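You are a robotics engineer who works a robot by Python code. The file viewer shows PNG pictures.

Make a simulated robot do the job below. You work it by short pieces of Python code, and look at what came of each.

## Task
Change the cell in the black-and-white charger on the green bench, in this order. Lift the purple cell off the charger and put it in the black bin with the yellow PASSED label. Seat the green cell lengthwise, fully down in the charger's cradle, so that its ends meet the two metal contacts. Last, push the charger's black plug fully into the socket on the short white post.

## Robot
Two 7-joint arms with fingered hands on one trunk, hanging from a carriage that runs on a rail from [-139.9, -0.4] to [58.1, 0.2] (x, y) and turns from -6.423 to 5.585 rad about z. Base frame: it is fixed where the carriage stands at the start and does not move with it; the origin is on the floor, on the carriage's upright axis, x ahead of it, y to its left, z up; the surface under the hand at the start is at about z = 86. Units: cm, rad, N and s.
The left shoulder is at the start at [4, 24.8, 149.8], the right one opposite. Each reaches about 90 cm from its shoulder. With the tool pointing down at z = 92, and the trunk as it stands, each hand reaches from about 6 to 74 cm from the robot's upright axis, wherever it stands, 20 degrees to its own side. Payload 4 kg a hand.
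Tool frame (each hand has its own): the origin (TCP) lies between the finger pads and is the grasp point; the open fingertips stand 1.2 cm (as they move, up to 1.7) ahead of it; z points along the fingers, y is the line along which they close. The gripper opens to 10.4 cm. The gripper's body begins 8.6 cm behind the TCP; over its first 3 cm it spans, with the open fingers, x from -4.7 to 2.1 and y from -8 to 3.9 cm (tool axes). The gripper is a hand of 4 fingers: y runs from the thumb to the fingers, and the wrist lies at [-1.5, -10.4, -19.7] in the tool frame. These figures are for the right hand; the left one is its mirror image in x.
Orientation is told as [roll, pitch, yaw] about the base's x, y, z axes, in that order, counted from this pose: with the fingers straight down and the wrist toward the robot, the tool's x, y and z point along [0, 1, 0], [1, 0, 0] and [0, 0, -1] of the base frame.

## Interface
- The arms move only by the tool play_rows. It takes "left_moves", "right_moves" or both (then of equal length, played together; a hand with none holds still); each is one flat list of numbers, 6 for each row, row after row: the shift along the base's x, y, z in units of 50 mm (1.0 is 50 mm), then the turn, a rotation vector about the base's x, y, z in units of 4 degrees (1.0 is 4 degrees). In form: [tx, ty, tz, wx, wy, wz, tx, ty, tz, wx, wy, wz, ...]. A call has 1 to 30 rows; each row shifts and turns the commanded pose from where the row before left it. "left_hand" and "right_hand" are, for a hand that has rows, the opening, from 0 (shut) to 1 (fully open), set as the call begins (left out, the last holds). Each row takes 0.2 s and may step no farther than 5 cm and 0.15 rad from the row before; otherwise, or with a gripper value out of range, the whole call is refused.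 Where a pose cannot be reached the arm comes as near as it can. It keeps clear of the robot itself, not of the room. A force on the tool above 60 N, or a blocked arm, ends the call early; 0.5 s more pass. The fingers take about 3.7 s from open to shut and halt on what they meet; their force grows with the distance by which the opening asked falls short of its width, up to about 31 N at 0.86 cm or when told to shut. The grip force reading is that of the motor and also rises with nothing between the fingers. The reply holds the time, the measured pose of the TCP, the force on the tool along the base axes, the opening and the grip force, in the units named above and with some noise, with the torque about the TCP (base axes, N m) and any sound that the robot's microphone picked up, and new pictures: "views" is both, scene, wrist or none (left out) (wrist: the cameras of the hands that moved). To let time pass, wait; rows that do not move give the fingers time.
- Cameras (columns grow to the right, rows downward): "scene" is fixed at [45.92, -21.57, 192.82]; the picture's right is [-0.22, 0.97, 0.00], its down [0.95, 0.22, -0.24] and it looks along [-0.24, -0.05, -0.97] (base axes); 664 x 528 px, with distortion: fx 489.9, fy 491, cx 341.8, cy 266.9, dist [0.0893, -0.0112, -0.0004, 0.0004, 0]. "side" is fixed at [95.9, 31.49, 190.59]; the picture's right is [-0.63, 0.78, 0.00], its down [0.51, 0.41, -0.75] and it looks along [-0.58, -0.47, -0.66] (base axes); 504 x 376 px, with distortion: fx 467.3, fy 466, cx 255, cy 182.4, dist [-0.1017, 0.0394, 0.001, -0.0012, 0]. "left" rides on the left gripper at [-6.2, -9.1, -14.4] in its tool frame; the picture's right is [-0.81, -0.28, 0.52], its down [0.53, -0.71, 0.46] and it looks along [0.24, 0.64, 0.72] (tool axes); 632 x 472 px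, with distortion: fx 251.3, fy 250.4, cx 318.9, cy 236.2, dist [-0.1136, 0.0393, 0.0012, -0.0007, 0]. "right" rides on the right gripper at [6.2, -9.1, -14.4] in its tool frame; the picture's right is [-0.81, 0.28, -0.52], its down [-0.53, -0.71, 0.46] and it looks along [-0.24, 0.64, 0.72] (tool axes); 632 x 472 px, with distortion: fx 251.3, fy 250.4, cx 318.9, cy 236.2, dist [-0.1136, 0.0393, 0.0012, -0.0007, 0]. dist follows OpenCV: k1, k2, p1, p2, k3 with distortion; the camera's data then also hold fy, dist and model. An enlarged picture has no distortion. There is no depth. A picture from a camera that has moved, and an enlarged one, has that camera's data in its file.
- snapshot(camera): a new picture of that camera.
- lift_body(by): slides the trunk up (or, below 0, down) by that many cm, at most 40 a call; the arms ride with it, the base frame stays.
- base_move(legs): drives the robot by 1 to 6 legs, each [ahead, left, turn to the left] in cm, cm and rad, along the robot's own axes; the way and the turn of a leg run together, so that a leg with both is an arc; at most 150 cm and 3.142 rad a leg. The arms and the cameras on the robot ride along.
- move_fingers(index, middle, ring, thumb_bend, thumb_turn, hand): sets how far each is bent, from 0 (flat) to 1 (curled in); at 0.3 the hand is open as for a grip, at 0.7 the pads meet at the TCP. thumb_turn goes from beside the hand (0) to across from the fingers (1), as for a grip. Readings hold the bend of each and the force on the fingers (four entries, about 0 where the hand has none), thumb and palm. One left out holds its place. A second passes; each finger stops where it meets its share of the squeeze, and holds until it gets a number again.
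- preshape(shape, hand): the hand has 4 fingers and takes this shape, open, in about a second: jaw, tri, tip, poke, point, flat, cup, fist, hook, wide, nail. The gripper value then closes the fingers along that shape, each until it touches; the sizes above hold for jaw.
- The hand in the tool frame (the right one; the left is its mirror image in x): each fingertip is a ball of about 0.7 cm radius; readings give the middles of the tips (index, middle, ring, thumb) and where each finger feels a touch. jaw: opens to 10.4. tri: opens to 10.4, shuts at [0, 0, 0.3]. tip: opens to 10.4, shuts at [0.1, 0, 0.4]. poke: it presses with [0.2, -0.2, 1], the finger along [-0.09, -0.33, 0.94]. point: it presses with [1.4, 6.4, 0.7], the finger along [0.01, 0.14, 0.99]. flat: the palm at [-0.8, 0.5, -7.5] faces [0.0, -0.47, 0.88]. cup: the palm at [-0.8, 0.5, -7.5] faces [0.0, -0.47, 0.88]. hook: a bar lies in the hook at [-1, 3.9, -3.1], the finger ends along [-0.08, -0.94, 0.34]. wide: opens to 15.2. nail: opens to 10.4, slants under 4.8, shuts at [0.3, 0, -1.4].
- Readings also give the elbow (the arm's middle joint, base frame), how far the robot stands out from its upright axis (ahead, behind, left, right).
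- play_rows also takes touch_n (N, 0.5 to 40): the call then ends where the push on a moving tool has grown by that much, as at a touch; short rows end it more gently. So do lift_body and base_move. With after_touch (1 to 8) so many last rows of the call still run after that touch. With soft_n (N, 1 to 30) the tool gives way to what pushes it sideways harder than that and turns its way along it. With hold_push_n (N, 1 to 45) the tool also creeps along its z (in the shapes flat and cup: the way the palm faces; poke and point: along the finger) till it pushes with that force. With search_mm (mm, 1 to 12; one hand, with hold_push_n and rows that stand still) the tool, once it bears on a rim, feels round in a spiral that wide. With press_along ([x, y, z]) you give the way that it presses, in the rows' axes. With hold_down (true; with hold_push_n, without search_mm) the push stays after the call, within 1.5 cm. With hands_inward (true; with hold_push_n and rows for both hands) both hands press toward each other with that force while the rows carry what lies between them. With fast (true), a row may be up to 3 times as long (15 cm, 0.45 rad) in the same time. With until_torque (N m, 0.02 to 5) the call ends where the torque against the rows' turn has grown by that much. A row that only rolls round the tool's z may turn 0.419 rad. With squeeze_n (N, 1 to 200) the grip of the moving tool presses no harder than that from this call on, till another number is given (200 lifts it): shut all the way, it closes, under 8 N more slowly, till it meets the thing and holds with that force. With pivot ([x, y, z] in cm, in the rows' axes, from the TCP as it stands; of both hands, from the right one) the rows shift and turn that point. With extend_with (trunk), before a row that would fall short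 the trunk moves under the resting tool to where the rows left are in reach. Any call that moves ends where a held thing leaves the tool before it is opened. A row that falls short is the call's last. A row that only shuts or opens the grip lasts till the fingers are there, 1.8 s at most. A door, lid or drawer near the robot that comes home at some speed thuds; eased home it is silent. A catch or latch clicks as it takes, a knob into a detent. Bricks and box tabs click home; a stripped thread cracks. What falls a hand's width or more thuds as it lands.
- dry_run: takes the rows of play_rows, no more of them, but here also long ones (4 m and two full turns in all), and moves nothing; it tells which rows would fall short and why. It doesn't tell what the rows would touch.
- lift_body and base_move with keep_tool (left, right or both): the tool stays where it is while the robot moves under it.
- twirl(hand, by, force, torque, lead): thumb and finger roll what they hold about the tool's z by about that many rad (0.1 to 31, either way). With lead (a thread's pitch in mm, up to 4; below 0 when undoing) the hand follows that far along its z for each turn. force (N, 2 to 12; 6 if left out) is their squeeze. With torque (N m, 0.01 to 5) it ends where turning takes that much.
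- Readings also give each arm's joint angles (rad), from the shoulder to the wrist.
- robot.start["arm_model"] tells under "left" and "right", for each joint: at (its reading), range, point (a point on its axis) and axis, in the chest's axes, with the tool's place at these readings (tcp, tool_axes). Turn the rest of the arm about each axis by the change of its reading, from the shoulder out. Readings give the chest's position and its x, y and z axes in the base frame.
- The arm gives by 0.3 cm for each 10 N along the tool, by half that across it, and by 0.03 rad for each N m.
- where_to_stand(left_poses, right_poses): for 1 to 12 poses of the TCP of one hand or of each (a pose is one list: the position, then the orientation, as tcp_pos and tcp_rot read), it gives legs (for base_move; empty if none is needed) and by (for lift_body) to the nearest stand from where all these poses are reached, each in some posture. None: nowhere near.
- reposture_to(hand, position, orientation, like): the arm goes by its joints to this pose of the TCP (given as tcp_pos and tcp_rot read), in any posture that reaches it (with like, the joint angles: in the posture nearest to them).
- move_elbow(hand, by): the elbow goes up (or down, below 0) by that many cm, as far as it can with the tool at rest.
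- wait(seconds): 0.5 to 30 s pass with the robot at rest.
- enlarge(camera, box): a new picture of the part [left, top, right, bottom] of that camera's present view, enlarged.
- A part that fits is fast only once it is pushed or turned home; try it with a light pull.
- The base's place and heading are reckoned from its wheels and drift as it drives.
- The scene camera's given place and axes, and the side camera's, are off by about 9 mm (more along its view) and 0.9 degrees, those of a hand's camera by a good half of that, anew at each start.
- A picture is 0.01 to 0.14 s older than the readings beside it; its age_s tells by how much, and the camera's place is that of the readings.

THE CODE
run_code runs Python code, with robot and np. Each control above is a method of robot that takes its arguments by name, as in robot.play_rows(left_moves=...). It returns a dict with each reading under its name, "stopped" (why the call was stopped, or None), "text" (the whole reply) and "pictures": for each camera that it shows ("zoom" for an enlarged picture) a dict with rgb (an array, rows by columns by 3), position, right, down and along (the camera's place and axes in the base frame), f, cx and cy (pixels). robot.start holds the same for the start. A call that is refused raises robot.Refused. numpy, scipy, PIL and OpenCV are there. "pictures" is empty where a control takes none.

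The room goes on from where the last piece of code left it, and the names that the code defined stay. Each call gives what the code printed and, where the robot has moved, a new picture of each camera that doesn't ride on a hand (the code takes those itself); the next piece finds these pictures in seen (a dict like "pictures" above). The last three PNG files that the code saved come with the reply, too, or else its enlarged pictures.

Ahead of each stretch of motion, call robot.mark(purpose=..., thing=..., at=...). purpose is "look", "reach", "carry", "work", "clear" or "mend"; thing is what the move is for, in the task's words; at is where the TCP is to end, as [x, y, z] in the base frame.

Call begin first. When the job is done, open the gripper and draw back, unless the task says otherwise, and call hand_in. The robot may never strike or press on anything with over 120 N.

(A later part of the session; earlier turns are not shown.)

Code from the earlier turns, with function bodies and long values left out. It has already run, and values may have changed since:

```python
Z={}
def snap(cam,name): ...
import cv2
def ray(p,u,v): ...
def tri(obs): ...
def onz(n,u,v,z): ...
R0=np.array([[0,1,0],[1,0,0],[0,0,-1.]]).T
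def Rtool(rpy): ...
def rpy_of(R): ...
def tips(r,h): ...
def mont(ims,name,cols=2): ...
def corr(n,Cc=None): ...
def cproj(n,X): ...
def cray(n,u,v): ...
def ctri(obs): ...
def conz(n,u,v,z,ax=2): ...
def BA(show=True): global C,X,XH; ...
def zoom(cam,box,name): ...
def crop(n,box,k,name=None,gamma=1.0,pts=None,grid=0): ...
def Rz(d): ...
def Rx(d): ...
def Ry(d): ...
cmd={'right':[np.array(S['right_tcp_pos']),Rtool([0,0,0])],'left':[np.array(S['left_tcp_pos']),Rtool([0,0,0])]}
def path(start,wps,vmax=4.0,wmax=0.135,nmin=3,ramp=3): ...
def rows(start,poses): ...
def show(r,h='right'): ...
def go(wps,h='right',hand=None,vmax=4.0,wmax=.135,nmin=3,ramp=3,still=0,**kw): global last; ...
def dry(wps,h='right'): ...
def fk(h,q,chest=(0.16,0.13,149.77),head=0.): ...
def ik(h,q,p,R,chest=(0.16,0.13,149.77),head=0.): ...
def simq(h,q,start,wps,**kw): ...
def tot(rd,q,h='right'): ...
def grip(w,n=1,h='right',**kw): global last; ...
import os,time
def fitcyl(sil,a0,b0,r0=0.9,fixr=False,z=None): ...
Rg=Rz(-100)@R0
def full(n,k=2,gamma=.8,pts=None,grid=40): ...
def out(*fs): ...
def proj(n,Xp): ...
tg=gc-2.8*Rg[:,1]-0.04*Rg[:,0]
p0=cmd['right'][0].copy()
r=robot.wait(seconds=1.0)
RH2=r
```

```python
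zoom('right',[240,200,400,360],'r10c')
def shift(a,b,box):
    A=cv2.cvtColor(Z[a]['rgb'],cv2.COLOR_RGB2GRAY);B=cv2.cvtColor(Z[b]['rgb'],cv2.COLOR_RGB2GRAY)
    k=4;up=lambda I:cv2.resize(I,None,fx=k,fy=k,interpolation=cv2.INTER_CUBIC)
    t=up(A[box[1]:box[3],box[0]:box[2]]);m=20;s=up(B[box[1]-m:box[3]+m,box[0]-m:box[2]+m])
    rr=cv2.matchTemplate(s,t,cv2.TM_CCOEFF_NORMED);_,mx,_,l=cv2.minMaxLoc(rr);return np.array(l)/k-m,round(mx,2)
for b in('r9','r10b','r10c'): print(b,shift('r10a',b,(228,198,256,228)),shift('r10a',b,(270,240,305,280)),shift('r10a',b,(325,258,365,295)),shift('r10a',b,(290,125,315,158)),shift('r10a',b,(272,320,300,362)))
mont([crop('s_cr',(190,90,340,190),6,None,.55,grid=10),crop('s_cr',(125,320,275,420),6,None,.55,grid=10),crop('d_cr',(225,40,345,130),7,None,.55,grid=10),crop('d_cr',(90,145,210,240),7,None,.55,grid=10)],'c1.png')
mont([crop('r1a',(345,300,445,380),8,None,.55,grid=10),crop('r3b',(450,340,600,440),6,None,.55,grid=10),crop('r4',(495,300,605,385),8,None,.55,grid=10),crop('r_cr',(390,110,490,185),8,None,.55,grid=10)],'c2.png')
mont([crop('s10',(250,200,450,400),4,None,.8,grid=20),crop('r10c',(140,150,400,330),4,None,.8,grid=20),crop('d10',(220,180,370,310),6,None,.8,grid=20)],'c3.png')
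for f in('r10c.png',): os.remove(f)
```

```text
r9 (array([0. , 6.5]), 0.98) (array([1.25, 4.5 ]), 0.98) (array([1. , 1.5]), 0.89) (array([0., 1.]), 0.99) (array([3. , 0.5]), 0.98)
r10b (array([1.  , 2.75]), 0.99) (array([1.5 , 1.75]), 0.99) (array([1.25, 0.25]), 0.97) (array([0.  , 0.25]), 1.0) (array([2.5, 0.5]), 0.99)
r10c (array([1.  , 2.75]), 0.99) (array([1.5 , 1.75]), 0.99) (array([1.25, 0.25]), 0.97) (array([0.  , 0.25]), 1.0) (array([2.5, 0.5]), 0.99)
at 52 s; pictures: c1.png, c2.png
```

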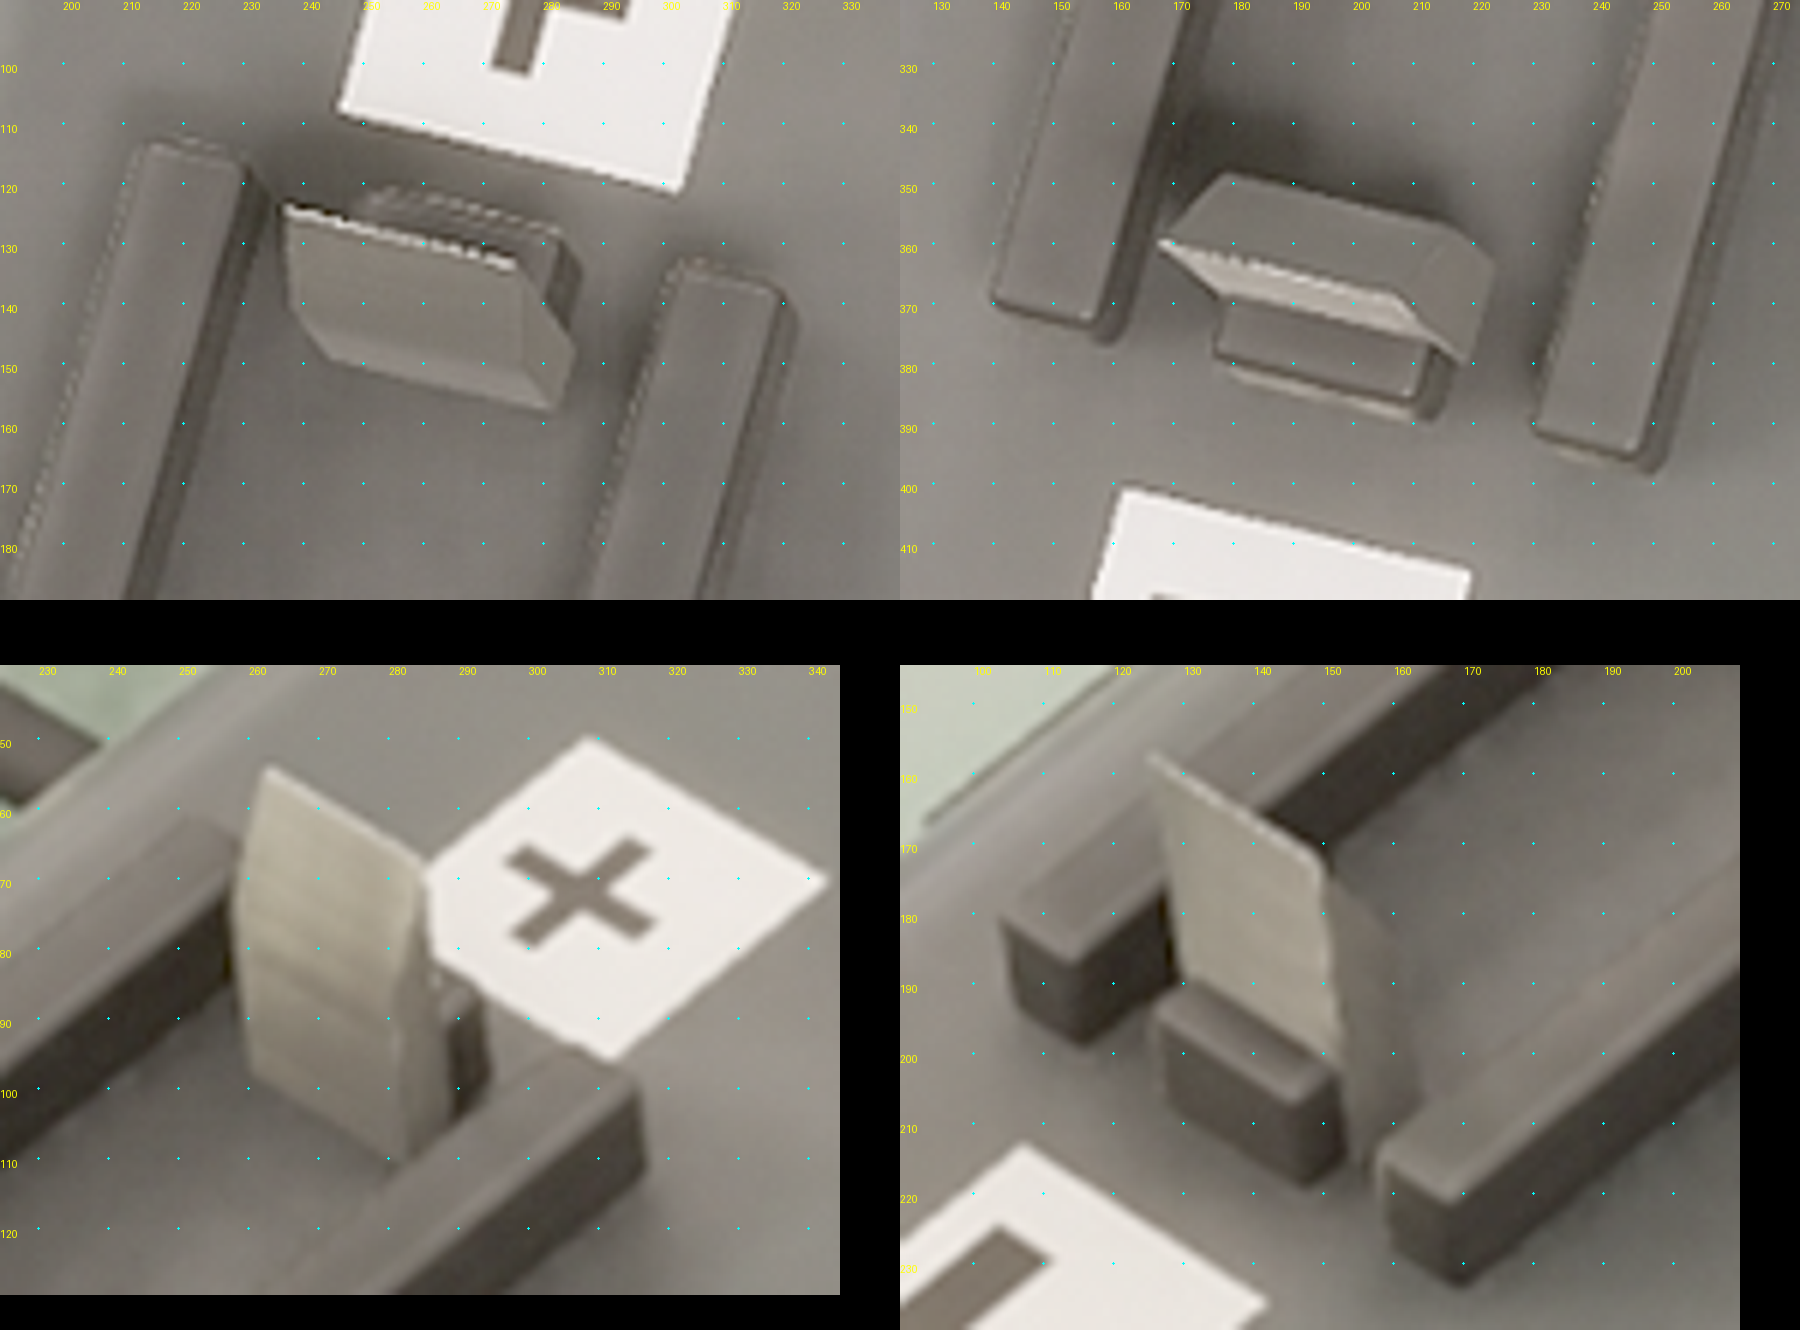

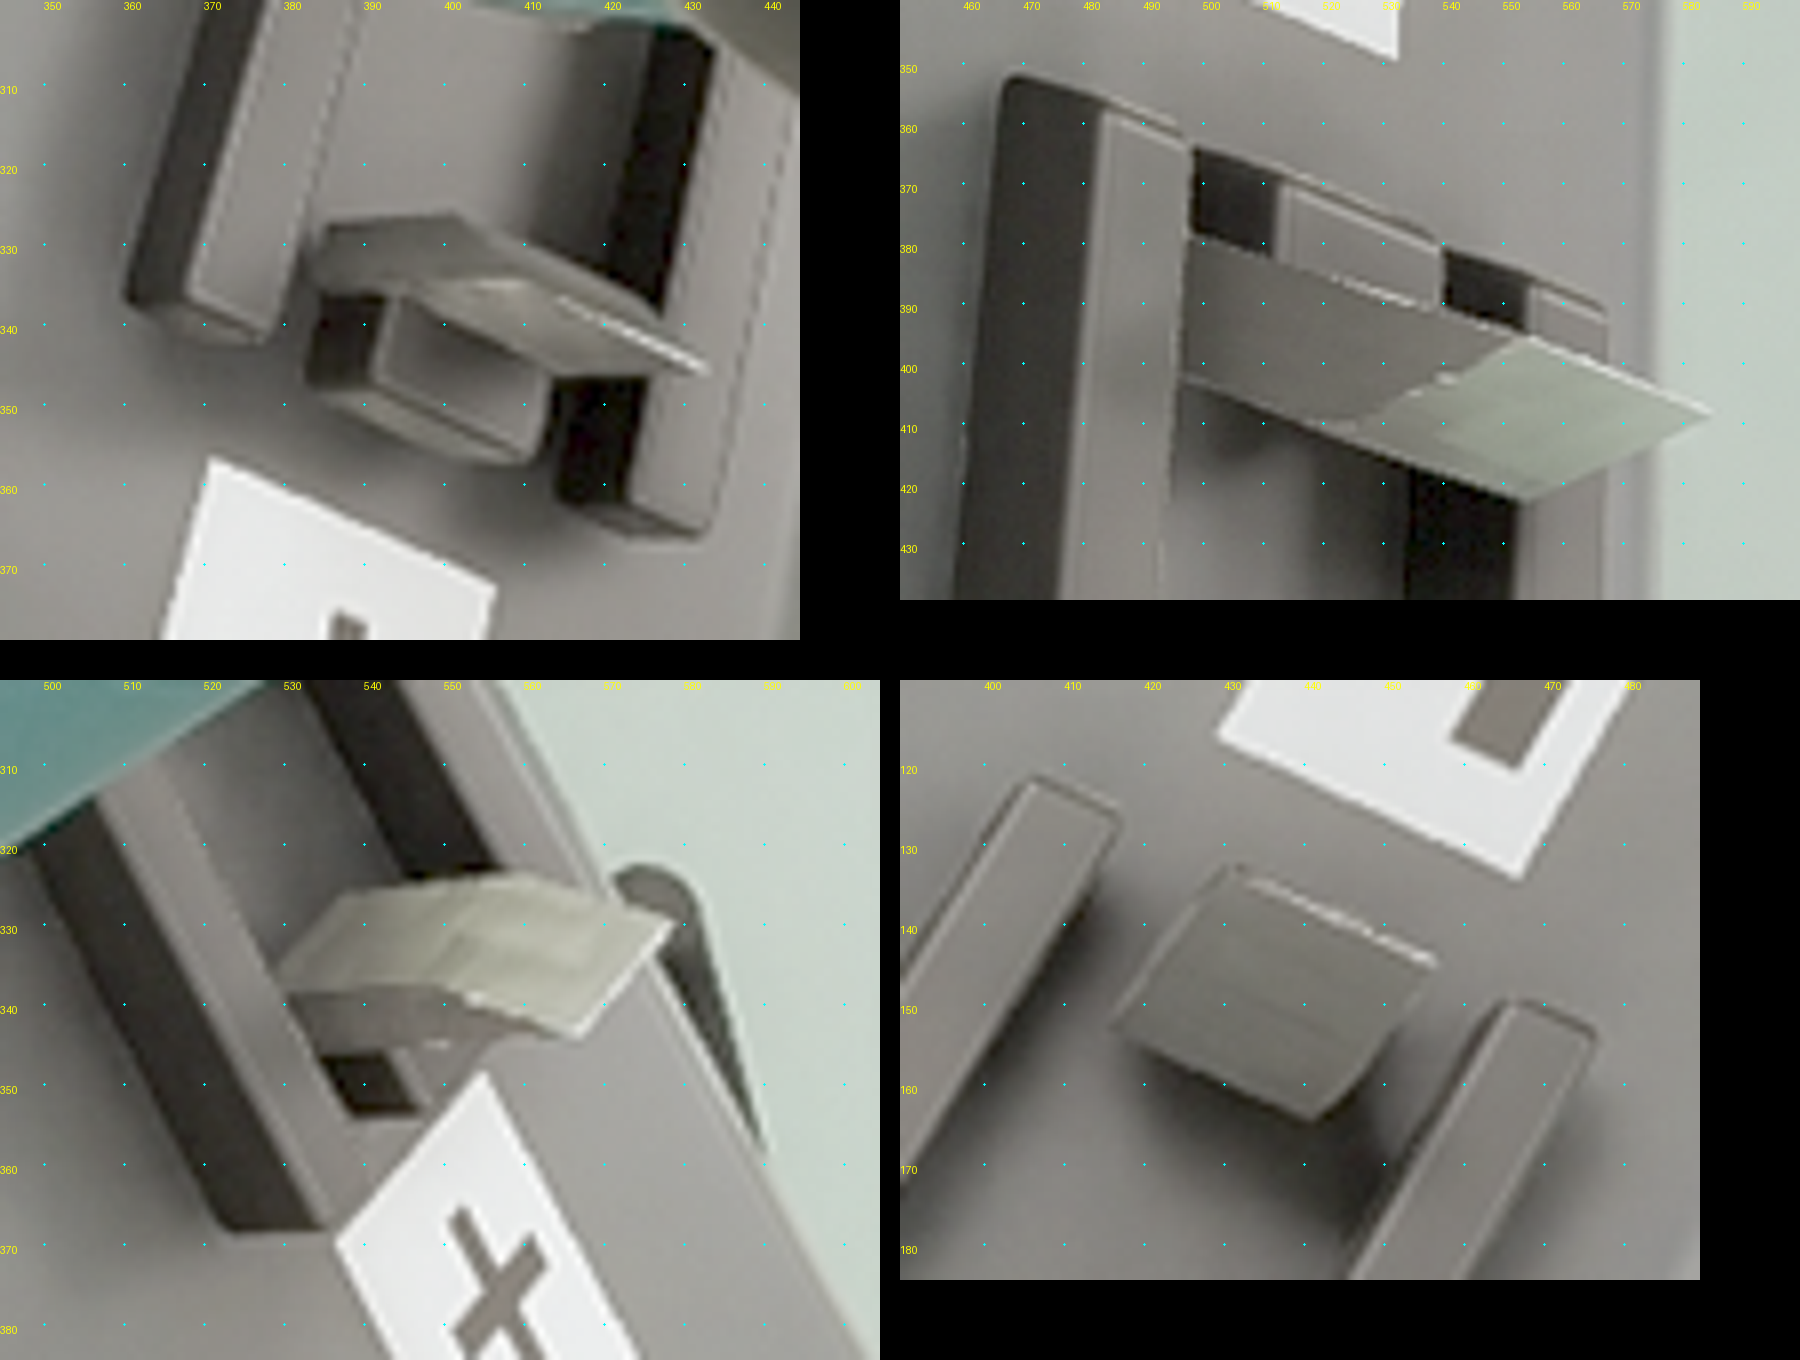

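View /workdir/runs/start0/c3.png

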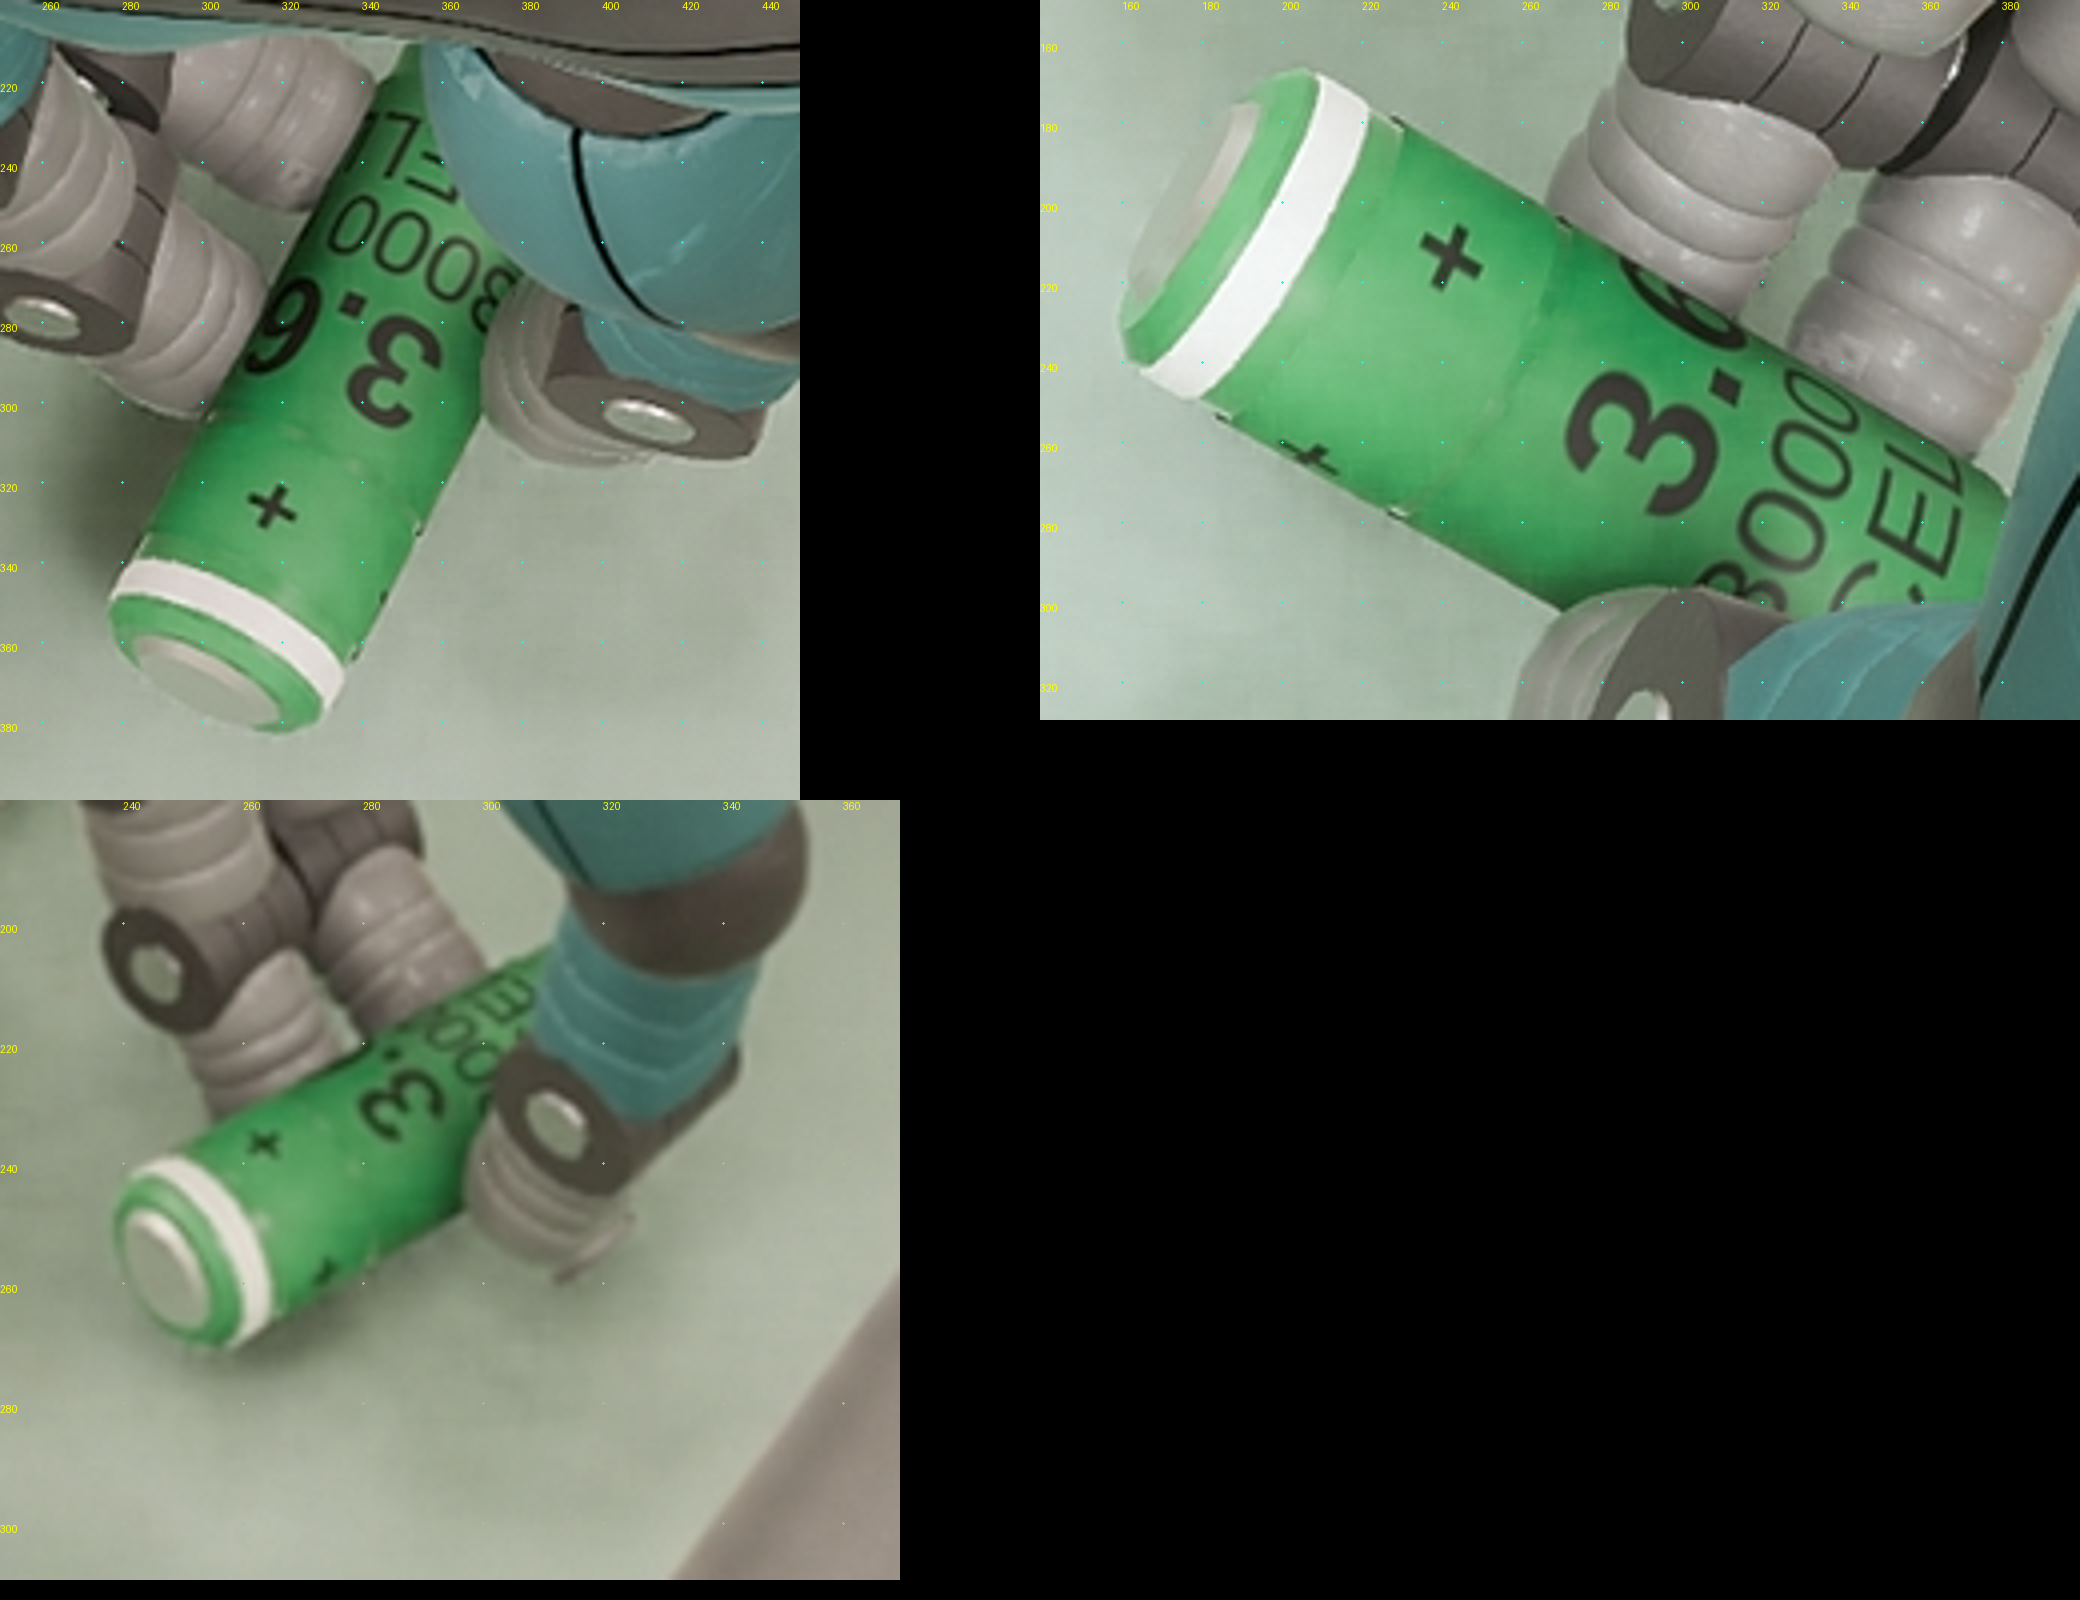

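```python
Q={'p_top_far':[('s_cr',237,124),('d_cr',263,54),('r1a',433,346),('r4',578.5,330)],
'p_top_near':[('s_cr',275.5,133.3),('d_cr',285,67.5),('r4',566.5,344)],
'm_top_far':[('s_cr',167.5,359.7),('d_cr',125,156.5),('r3b',584.5,407.5),('r_cr',456.5,145)],
'm_top_near':[('s_cr',206.5,368.5),('d_cr',149,171),('r3b',553.5,395),('r_cr',431,132.5)],
'p_knee_near':[('s_cr',277,149),('d_cr',281,86.5),('r1a',401,326),('r4',547.5,337.5)],
'p_knee_far':[('s_cr',238.3,140.3),('d_cr',257.5,73),('r4',558,323.3)],
'm_knee_far':[('s_cr',178.5,348),('r3b',553,423),('r_cr',441,164.5)],
'm_knee_near':[('s_cr',216.5,357),('r3b',523,410.5),('r_cr',415.5,153)],
'p_foot_near':[('s_cr',281.5,157.7),('d_cr',282,111),('r1a',385,327.5)],
'railB_in_p':[('s_cr',302,132.5),('r1a',378.5,341.5)],
'railB_out_p':[('s_cr',319.5,137),('r1a',368,337),('d_cr',315.5,99)],
'railA_in_p':[('s_cr',230.5,116),('r1a',423,361.5)],
'railA_in_m':[('s_cr',157,373.5),('d_cr',113.5,186.5),('r3b',554,386)],
'railB_in_m':[('s_cr',229.5,391),('d_cr',157.5,214),('r3b',497.5,363.5)]}
for k,o in Q.items(): print(k,*ctri(o))
```

```text
p_top_far [ 28.59 -42.17  93.12] [0.03, 0.01, 0.05, 0.06]
p_top_near [ 28.56 -41.02  93.06] [0.02, 0.04, 0.04]
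m_top_far [ 35.9  -42.15  93.39] [0.04, 0.09, 0.1, 0.04]
m_top_near [ 35.89 -40.96  93.41] [0.05, 0.08, 0.1, 0.05]
p_knee_near [ 28.93 -40.96  92.36] [0.02, 0.04, 0.04, 0.07]
p_knee_far [ 28.9  -42.22  92.23] [0.02, 0.07, 0.06]
m_knee_far [ 35.33 -42.14  92.15] [0.09, 0.06, 0.12]
m_knee_near [ 35.33 -40.97  92.17] [0.08, 0.07, 0.13]
p_foot_near [ 28.96 -41.01  91.06] [0.02, 0.03, 0.03]
railB_in_p [ 28.19 -40.45  91.87] [0.03, 0.03]
railB_out_p [ 28.19 -39.94  91.81] [0.02, 0.01, 0.01]
railA_in_p [ 28.21 -42.69  91.89] [0.03, 0.03]
railA_in_m [ 36.2  -42.72  91.69] [0.0, 0.07, 0.07]
railB_in_m [ 36.18 -40.47  91.69] [0.02, 0.06, 0.07]
at 52 s; pictures: none, as the robot has not moved
```

```python
e=ctri([('s10',301,371),('r10c',176,202),('d10',246.7,258.5)]);print(e,tot(RH2,e[0]))
pl=ctri([('s10',317.5,326),('r10c',242.3,214),('d10',263.3,236.7)]);print(pl,tot(RH2,pl[0]))
sil=[('s10',286,334),('s10',326,252),('s10',337,364),('s10',369,304),('r10c',231,181),('r10c',370,263.5),('r10c',188,255),('r10c',268,301),('d10',252,237.5),('d10',309,204.5),('d10',265,266),('d10',295,249)]
a,b,rr,res=fitcyl(sil,e[0],e[0]-6.5*Rg[:,0]);ta,tb=tot(RH2,a),tot(RH2,b);print(ta,tb,rr,res)
Rc=Rz(90)@R0
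Wc=[([8,-34.5,93.5],Rz(-92)@R0),([17,-34,96.5],Rz(-55)@R0),([26,-37,97.0],Rz(0)@R0),([31,-40.5,96.8],Rz(55)@R0),([32.2,-41.3,95.3],Rc)]
ps=path(cmd['right'],Wc,vmax=2.5,wmax=.125);print(len(ps));dry(ps[:30])
simq('right',last['right_joint angles'],cmd['right'],Wc)
for p,R in ps[::3]: print(p,'cam',p+R@[6.2,-9.1,-14.4],'thumbbase',p+R@[0,-6,-10],'wrist',p+R@[-1.5,-10.4,-19.7])
```

```text
(array([  8.48, -36.92,  88.55]), [0.02, 0.08, 0.07]) [ 3.48 -0.06  0.42]
(array([  7.32, -36.67,  89.53]), [0.02, 0.05, 0.05]) [ 2.28 -0.11 -0.56]
[ 3.48 -0.08  0.32] [-3.02 -0.14  0.37] 0.9038420158131134 [-0.    0.02 -0.03  0.03 -0.01  0.04  0.03  0.03 -0.02 -0.02 -0.04 -0.01]
31
every row is in reach
right fingertips at the last pose, as now bent (base frame): [[31.4, -40.3, 95.0], [33.2, -40.3, 95.0], [34.7, -41.8, 102.0], [32.2, -43.1, 95.1]]
[  8.  -34.5  93.5] q [-1.07  0.18 -0.1   2.19 -0.65 -1.34  2.04] err 0.000 elbow [-22.5  -30.12 131.82] wrist [  6.87 -24.02 113.23]
[ 17.  -34.   96.5] q [-1.03  0.42 -0.11  2.28 -0.58 -1.14  1.62] err 0.000 elbow [-19.82 -37.52 131.81] wrist [  9.78 -26.31 116.23]
[ 26. -37.  97.] q [-1.02  1.02  0.02  2.15 -0.12 -0.53  1.12] err 0.000 elbow [ -8.62 -52.41 138.34] wrist [ 15.56 -38.5  116.73]
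[ 31.  -40.5  96.8] q [-0.08  1.48 -0.86  1.79 -0.76  0.31  1.51] err 0.000 elbow [  5.72 -56.81 144.4 ] wrist [ 26.24 -49.91 116.53]
[ 32.2 -41.3  95.3] q [ 0.19  1.29 -0.94  1.53 -1.04  0.88  1.24] err 0.000 elbow [  8.09 -55.23 139.05] wrist [ 33.7  -51.74 115.03]
[  5.13 -36.1   89.33] cam [ 12.72 -28.13 103.73] thumbbase [  6.1  -30.18  99.33] wrist [  5.33 -25.6  109.03]
[  8.44 -34.45  93.77] cam [ 14.63 -25.34 108.17] thumbbase [  8.43 -28.45 103.77] wrist [  6.93 -24.05 113.47]
[ 13.78 -34.07  95.9 ] cam [ 16.26 -23.34 110.3 ] thumbbase [ 11.6  -28.48 105.9 ] wrist [  8.61 -24.92 115.6 ]
[ 18.44 -34.1   96.62] cam [ 16.88 -23.2  111.02] thumbbase [ 14.4  -29.67 106.62] wrist [ 10.32 -27.43 116.32]
[ 22.24 -35.17  96.88] cam [ 16.85 -25.57 111.28] thumbbase [ 16.86 -32.5  106.88] wrist [ 12.26 -31.88 116.58]
[ 25.36 -36.67  97.  ] cam [ 16.86 -29.66 111.4 ] thumbbase [ 19.38 -36.12 107.  ] wrist [ 14.86 -37.21 116.7 ]
[ 27.79 -38.07  96.98] cam [ 17.34 -34.61 111.38] thumbbase [ 22.02 -39.72 106.98] wrist [ 18.2  -42.37 116.68]
[ 29.82 -39.59  96.91] cam [ 18.82 -40.13 111.31] thumbbase [ 25.03 -43.21 106.91] wrist [ 22.43 -47.06 116.61]
[ 31.15 -40.6   96.76] cam [ 21.09 -45.08 111.16] thumbbase [ 28.   -45.71 106.76] wrist [ 26.96 -50.24 116.46]
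[ 31.98 -41.16  95.91] cam [ 24.22 -48.97 110.31] thumbbase [ 30.88 -47.06 105.91] wrist [ 31.55 -51.66 115.61]
[ 32.2 -41.3  95.3] cam [ 26.  -50.4 109.7] thumbbase [ 32.2 -47.3 105.3] wrist [ 33.7 -51.7 115. ]
at 52 s; pictures: scene, side
```

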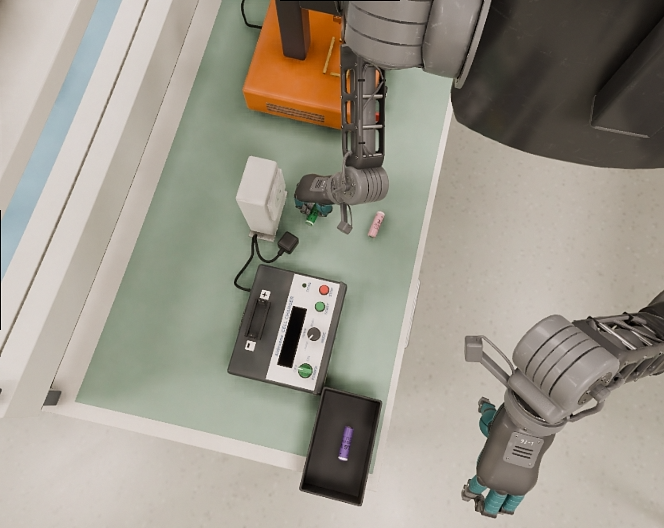

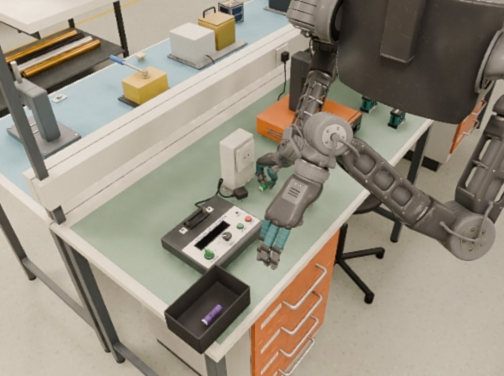

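```python
Wc=[([8,-34.8,93.3],Rz(-92)@R0),([17,-35,95.8],Rz(-55)@R0),([26,-38,96.3],Rz(0)@R0),([31,-40.7,96.1],Rz(55)@R0),([32.45,-41.38,95.2],Rc)]
print(len(path(cmd['right'],Wc,vmax=2.5,wmax=.13)))
r=go(Wc,vmax=2.5,wmax=.13);show(r);RI=r
zoom('right',[230,210,400,380],'r11');zoom('side',[170,190,230,240],'d11');zoom('scene',[222,278,302,358],'s11')
def cellpts(rd,a=None,b=None):
    a=ta if a is None else a;b=tb if b is None else b
    return [np.array(rd['right_tcp_pos'])+Rtool(rd['right_tcp_rot'])@q for q in(a,b)]
QX=[ctri(o)[0] for o in Q.values()]
pts=QX+[X['plus'],X['minus']]+cellpts(r);print(cellpts(r))
full('r11',2,.65,pts).save('c1.png');full('d11',2,.65,pts).save('c2.png');full('s11',2,.65,pts).save('c3.png')
for f in('r11','d11','s11'): os.remove(f+'.png')
```

```text
30
stopped None t 58.4
  tcp_pos [32.59, -41.5, 95.2]
  tcp_rot [-0.002, -0.005, 1.573]
  contact_force [-0.1, -0.2, -0.1]
  torque [-0.02, 0.05, 0.01]
  grip_width 1.24
  grip_force 8.2
  bend [0.66, 0.67, 1.0, 0.63, 1.0]
  finger forces [3.7, 4.0, 0.0, 0.0, 7.6, 0.1]
  fingertips [[0.87, 1.11, 0.42], [-0.88, 1.15, 0.4], [-2.52, -0.4, -6.61], [-0.03, -1.72, 0.3]]
  joint angles [0.293, 1.295, -1.058, 1.508, -0.997, 0.871, 1.21]
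  elbow [8.84, -55.41, 139.13]
  right_touch [[0.87, 0.58, 0.39], [-0.81, 0.58, 0.43], None, [0.05, -1.14, 0.44]]
  right joints allow a turn about the tool's z of [4.189, -3.491]
  chest position [-0.09, 0.09, 149.8]
[array([ 29.12, -41.59,  94.87]), array([ 35.62, -41.63,  94.84])]
at 58 s; pictures: scene, side, c1.png, c2.png, c3.png
```

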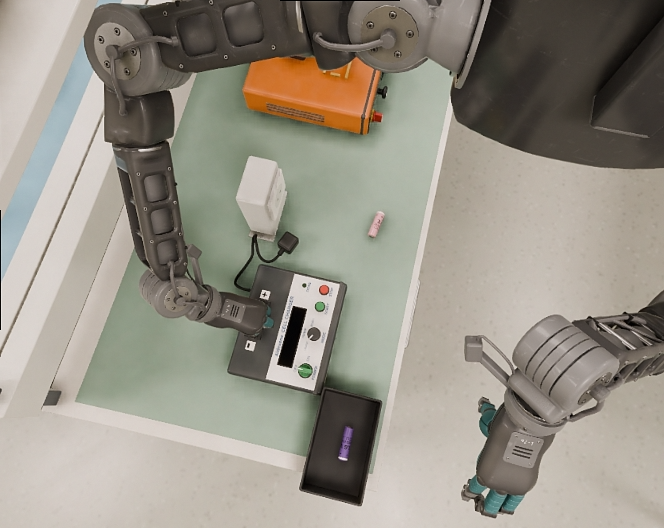

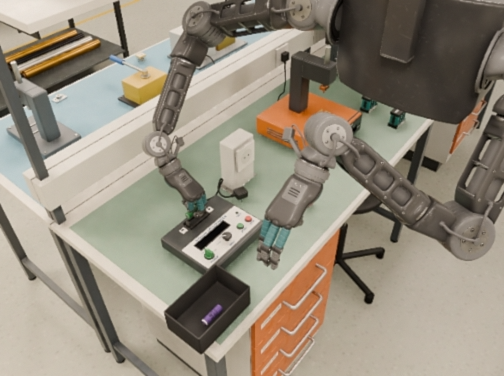

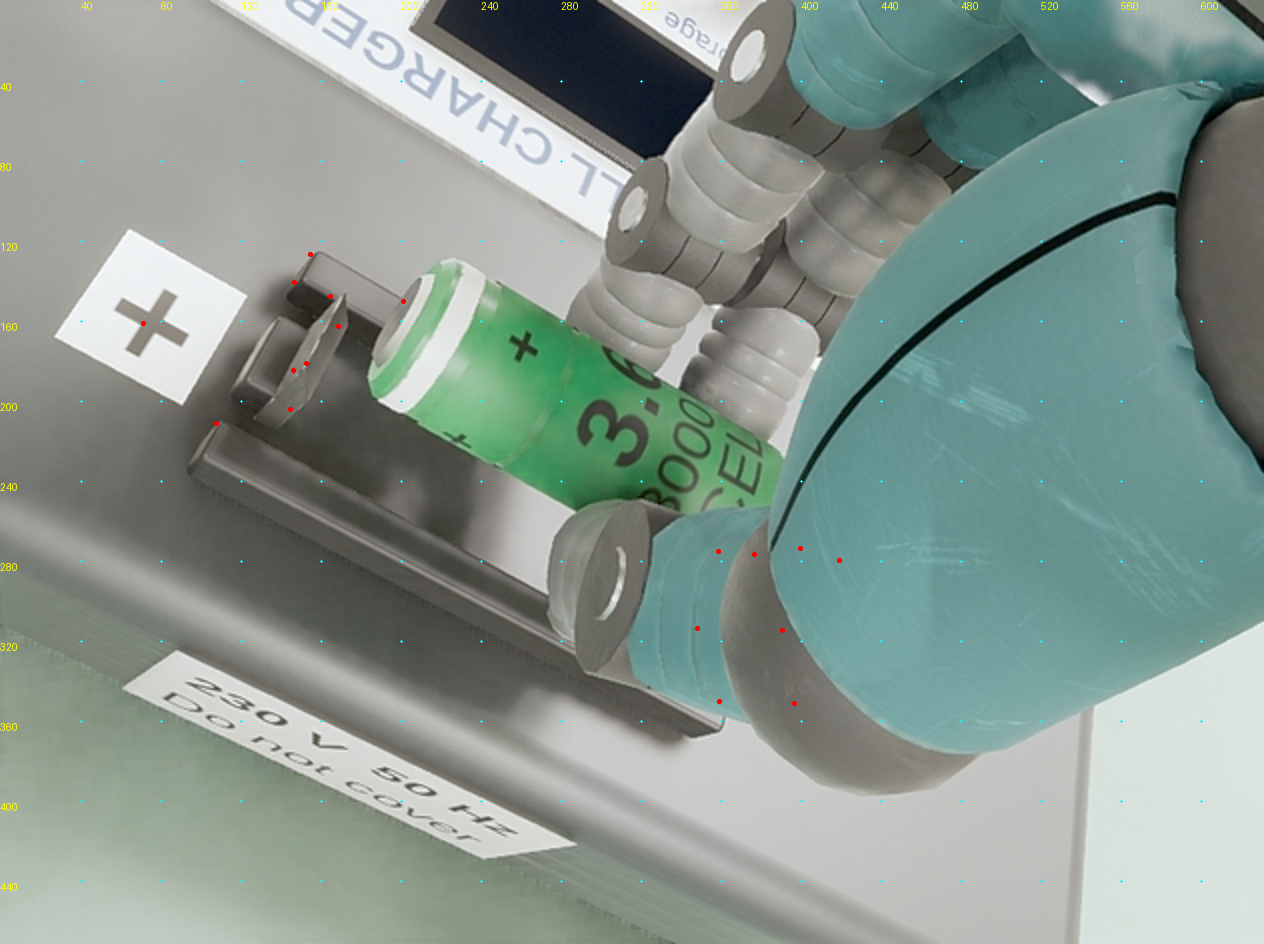

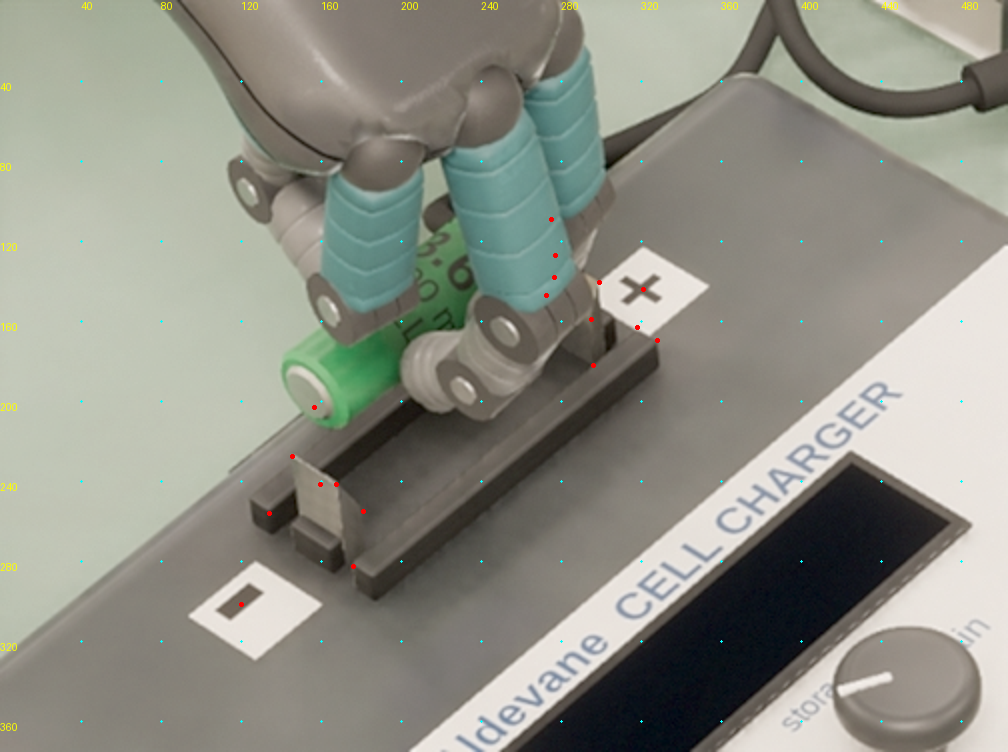

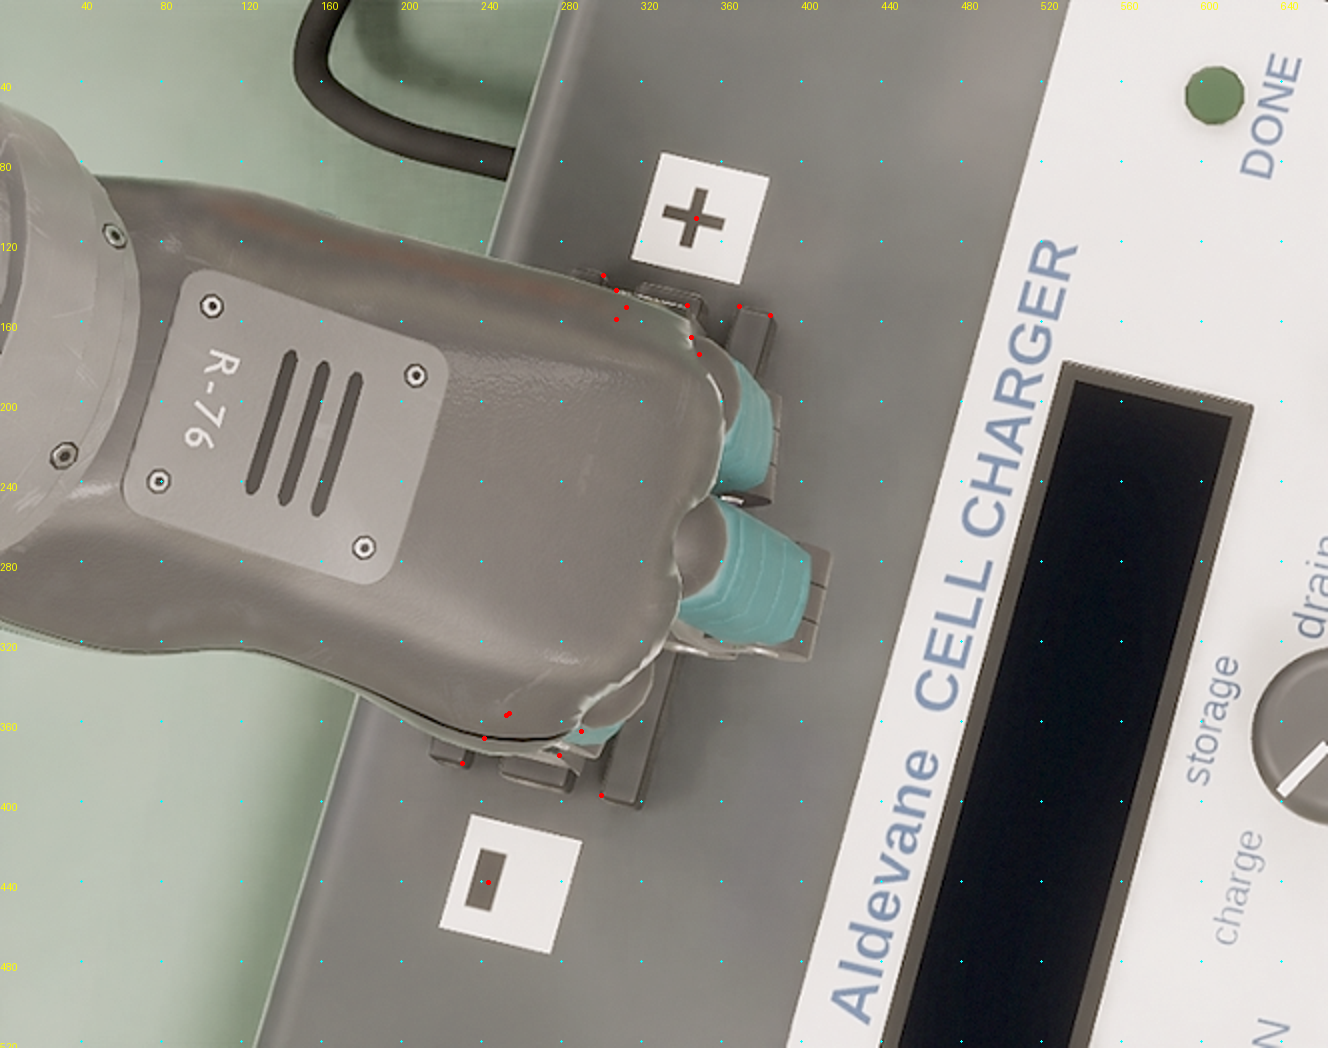

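```python
a0,b0=cellpts(RI)
sil=[('r11',243,137),('r11',380,218),('r11',202,207),('r11',287,253.5),('d11',148,171),('d11',222,112),('d11',174,211),('d11',200,191)]
a,b,rr,res=fitcyl(sil,a0,b0,fixr=True);print(a,b,res)
def near(n,u,v,a,b):
    o,d=cray(n,u,v);w=(b-a)/np.linalg.norm(b-a);t=np.linalg.lstsq(np.c_[w,-d],o-a,rcond=None)[0];return a+w*t[0],np.linalg.norm(a+w*t[0]-o-d*t[1])
print(near('r11',196,158,a,b),near('d11',153,197,a,b))
for k,uv in {'sc1':(79.3,240.5),'sc2':(105.7,152.7),'sc3':(182,273.5),'sc4':(207.7,187.5)}.items():
    q=np.array(RI['right_tcp_pos'])+Rtool(RI['right_tcp_rot'])@XH[k];print(conz('s11',*uv,q[2])-q)
print('hand cam offset',X['plus']-conz('r11',75,161,X['plus'][2]),X['disp_a']-conz('r11',205,15,X['disp_a'][2]))
```

```text
[ 29.11 -41.87  95.  ] [ 35.62 -41.81  95.01] [ 0.01  0.    0.01  0.01  0.01  0.01 -0.01  0.03]
(array([ 29.06, -41.87,  95.  ]), np.float64(0.03064804890528289)) (array([ 35.58, -41.81,  95.01]), np.float64(0.022151669258248234))
[-0.07 -0.15  0.  ]
[-0.08 -0.15  0.  ]
[-0.07 -0.15  0.  ]
[-0.07 -0.15  0.  ]
hand cam offset [-0.07 -0.05  0.  ] [-0.1   0.07  0.  ]
at 58 s; pictures: none, as the robot has not moved
```

```python
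pc=cmd['right'][0]+[-0.05,0.27,0]
r=go([([pc[0],pc[1],94.4],Rc),([pc[0],pc[1],92.6],Rc)],vmax=0.3,touch_n=4);show(r);RJ=r
cmd['right'][1]=Rc
def look3(tag,rb,db,sb,g=.65,pts=None):
    zoom('right',rb,'r'+tag);zoom('side',db,'d'+tag);zoom('scene',sb,'s'+tag)
    for i,f in enumerate('rds'):
        os.remove(f+tag+'.png');full(f+tag,2,g,pts).save('c%d.png'%(i+1))
look3('12',[230,210,400,380],[170,195,230,245],[222,278,302,358])
```

```text
stopped stopped in row 11 (right hand): the force on the tool changed by as much as was asked; the commanded pose now lies on the row's line, as far along as the tool got t 61.1
  tcp_pos [32.48, -41.24, 92.97]
  tcp_rot [-0.001, -0.006, 1.573]
  contact_force [-1.0, 0.7, 0.7]
  torque [0.02, 0.01, 0.01]
  grip_width 1.24
  grip_force 7.8
  bend [0.67, 0.67, 1.0, 0.63, 1.0]
  finger forces [5.1, 3.8, 0.1, 0.1, 7.8, 0.0]
  fingertips [[0.87, 1.11, 0.42], [-0.88, 1.15, 0.4], [-2.52, -0.4, -6.61], [-0.03, -1.72, 0.3]]
  joint angles [0.288, 1.241, -1.065, 1.449, -1.005, 0.864, 1.185]
  elbow [9.28, -54.68, 137.56]
  right_touch [[0.86, 0.74, 0.54], [-0.9, 0.55, 0.38], None, [0.09, -1.22, 0.37]]
  right joints allow a turn about the tool's z of [4.363, -3.491]
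  chest position [-0.09, 0.08, 149.8]
  stopped in row 11 (right hand) the force on the tool changed by as much as was asked; the commanded pose now lies on the row's line, as far along as the tool got
at 61 s; pictures: scene, side, c1.png, c2.png, c3.png
```

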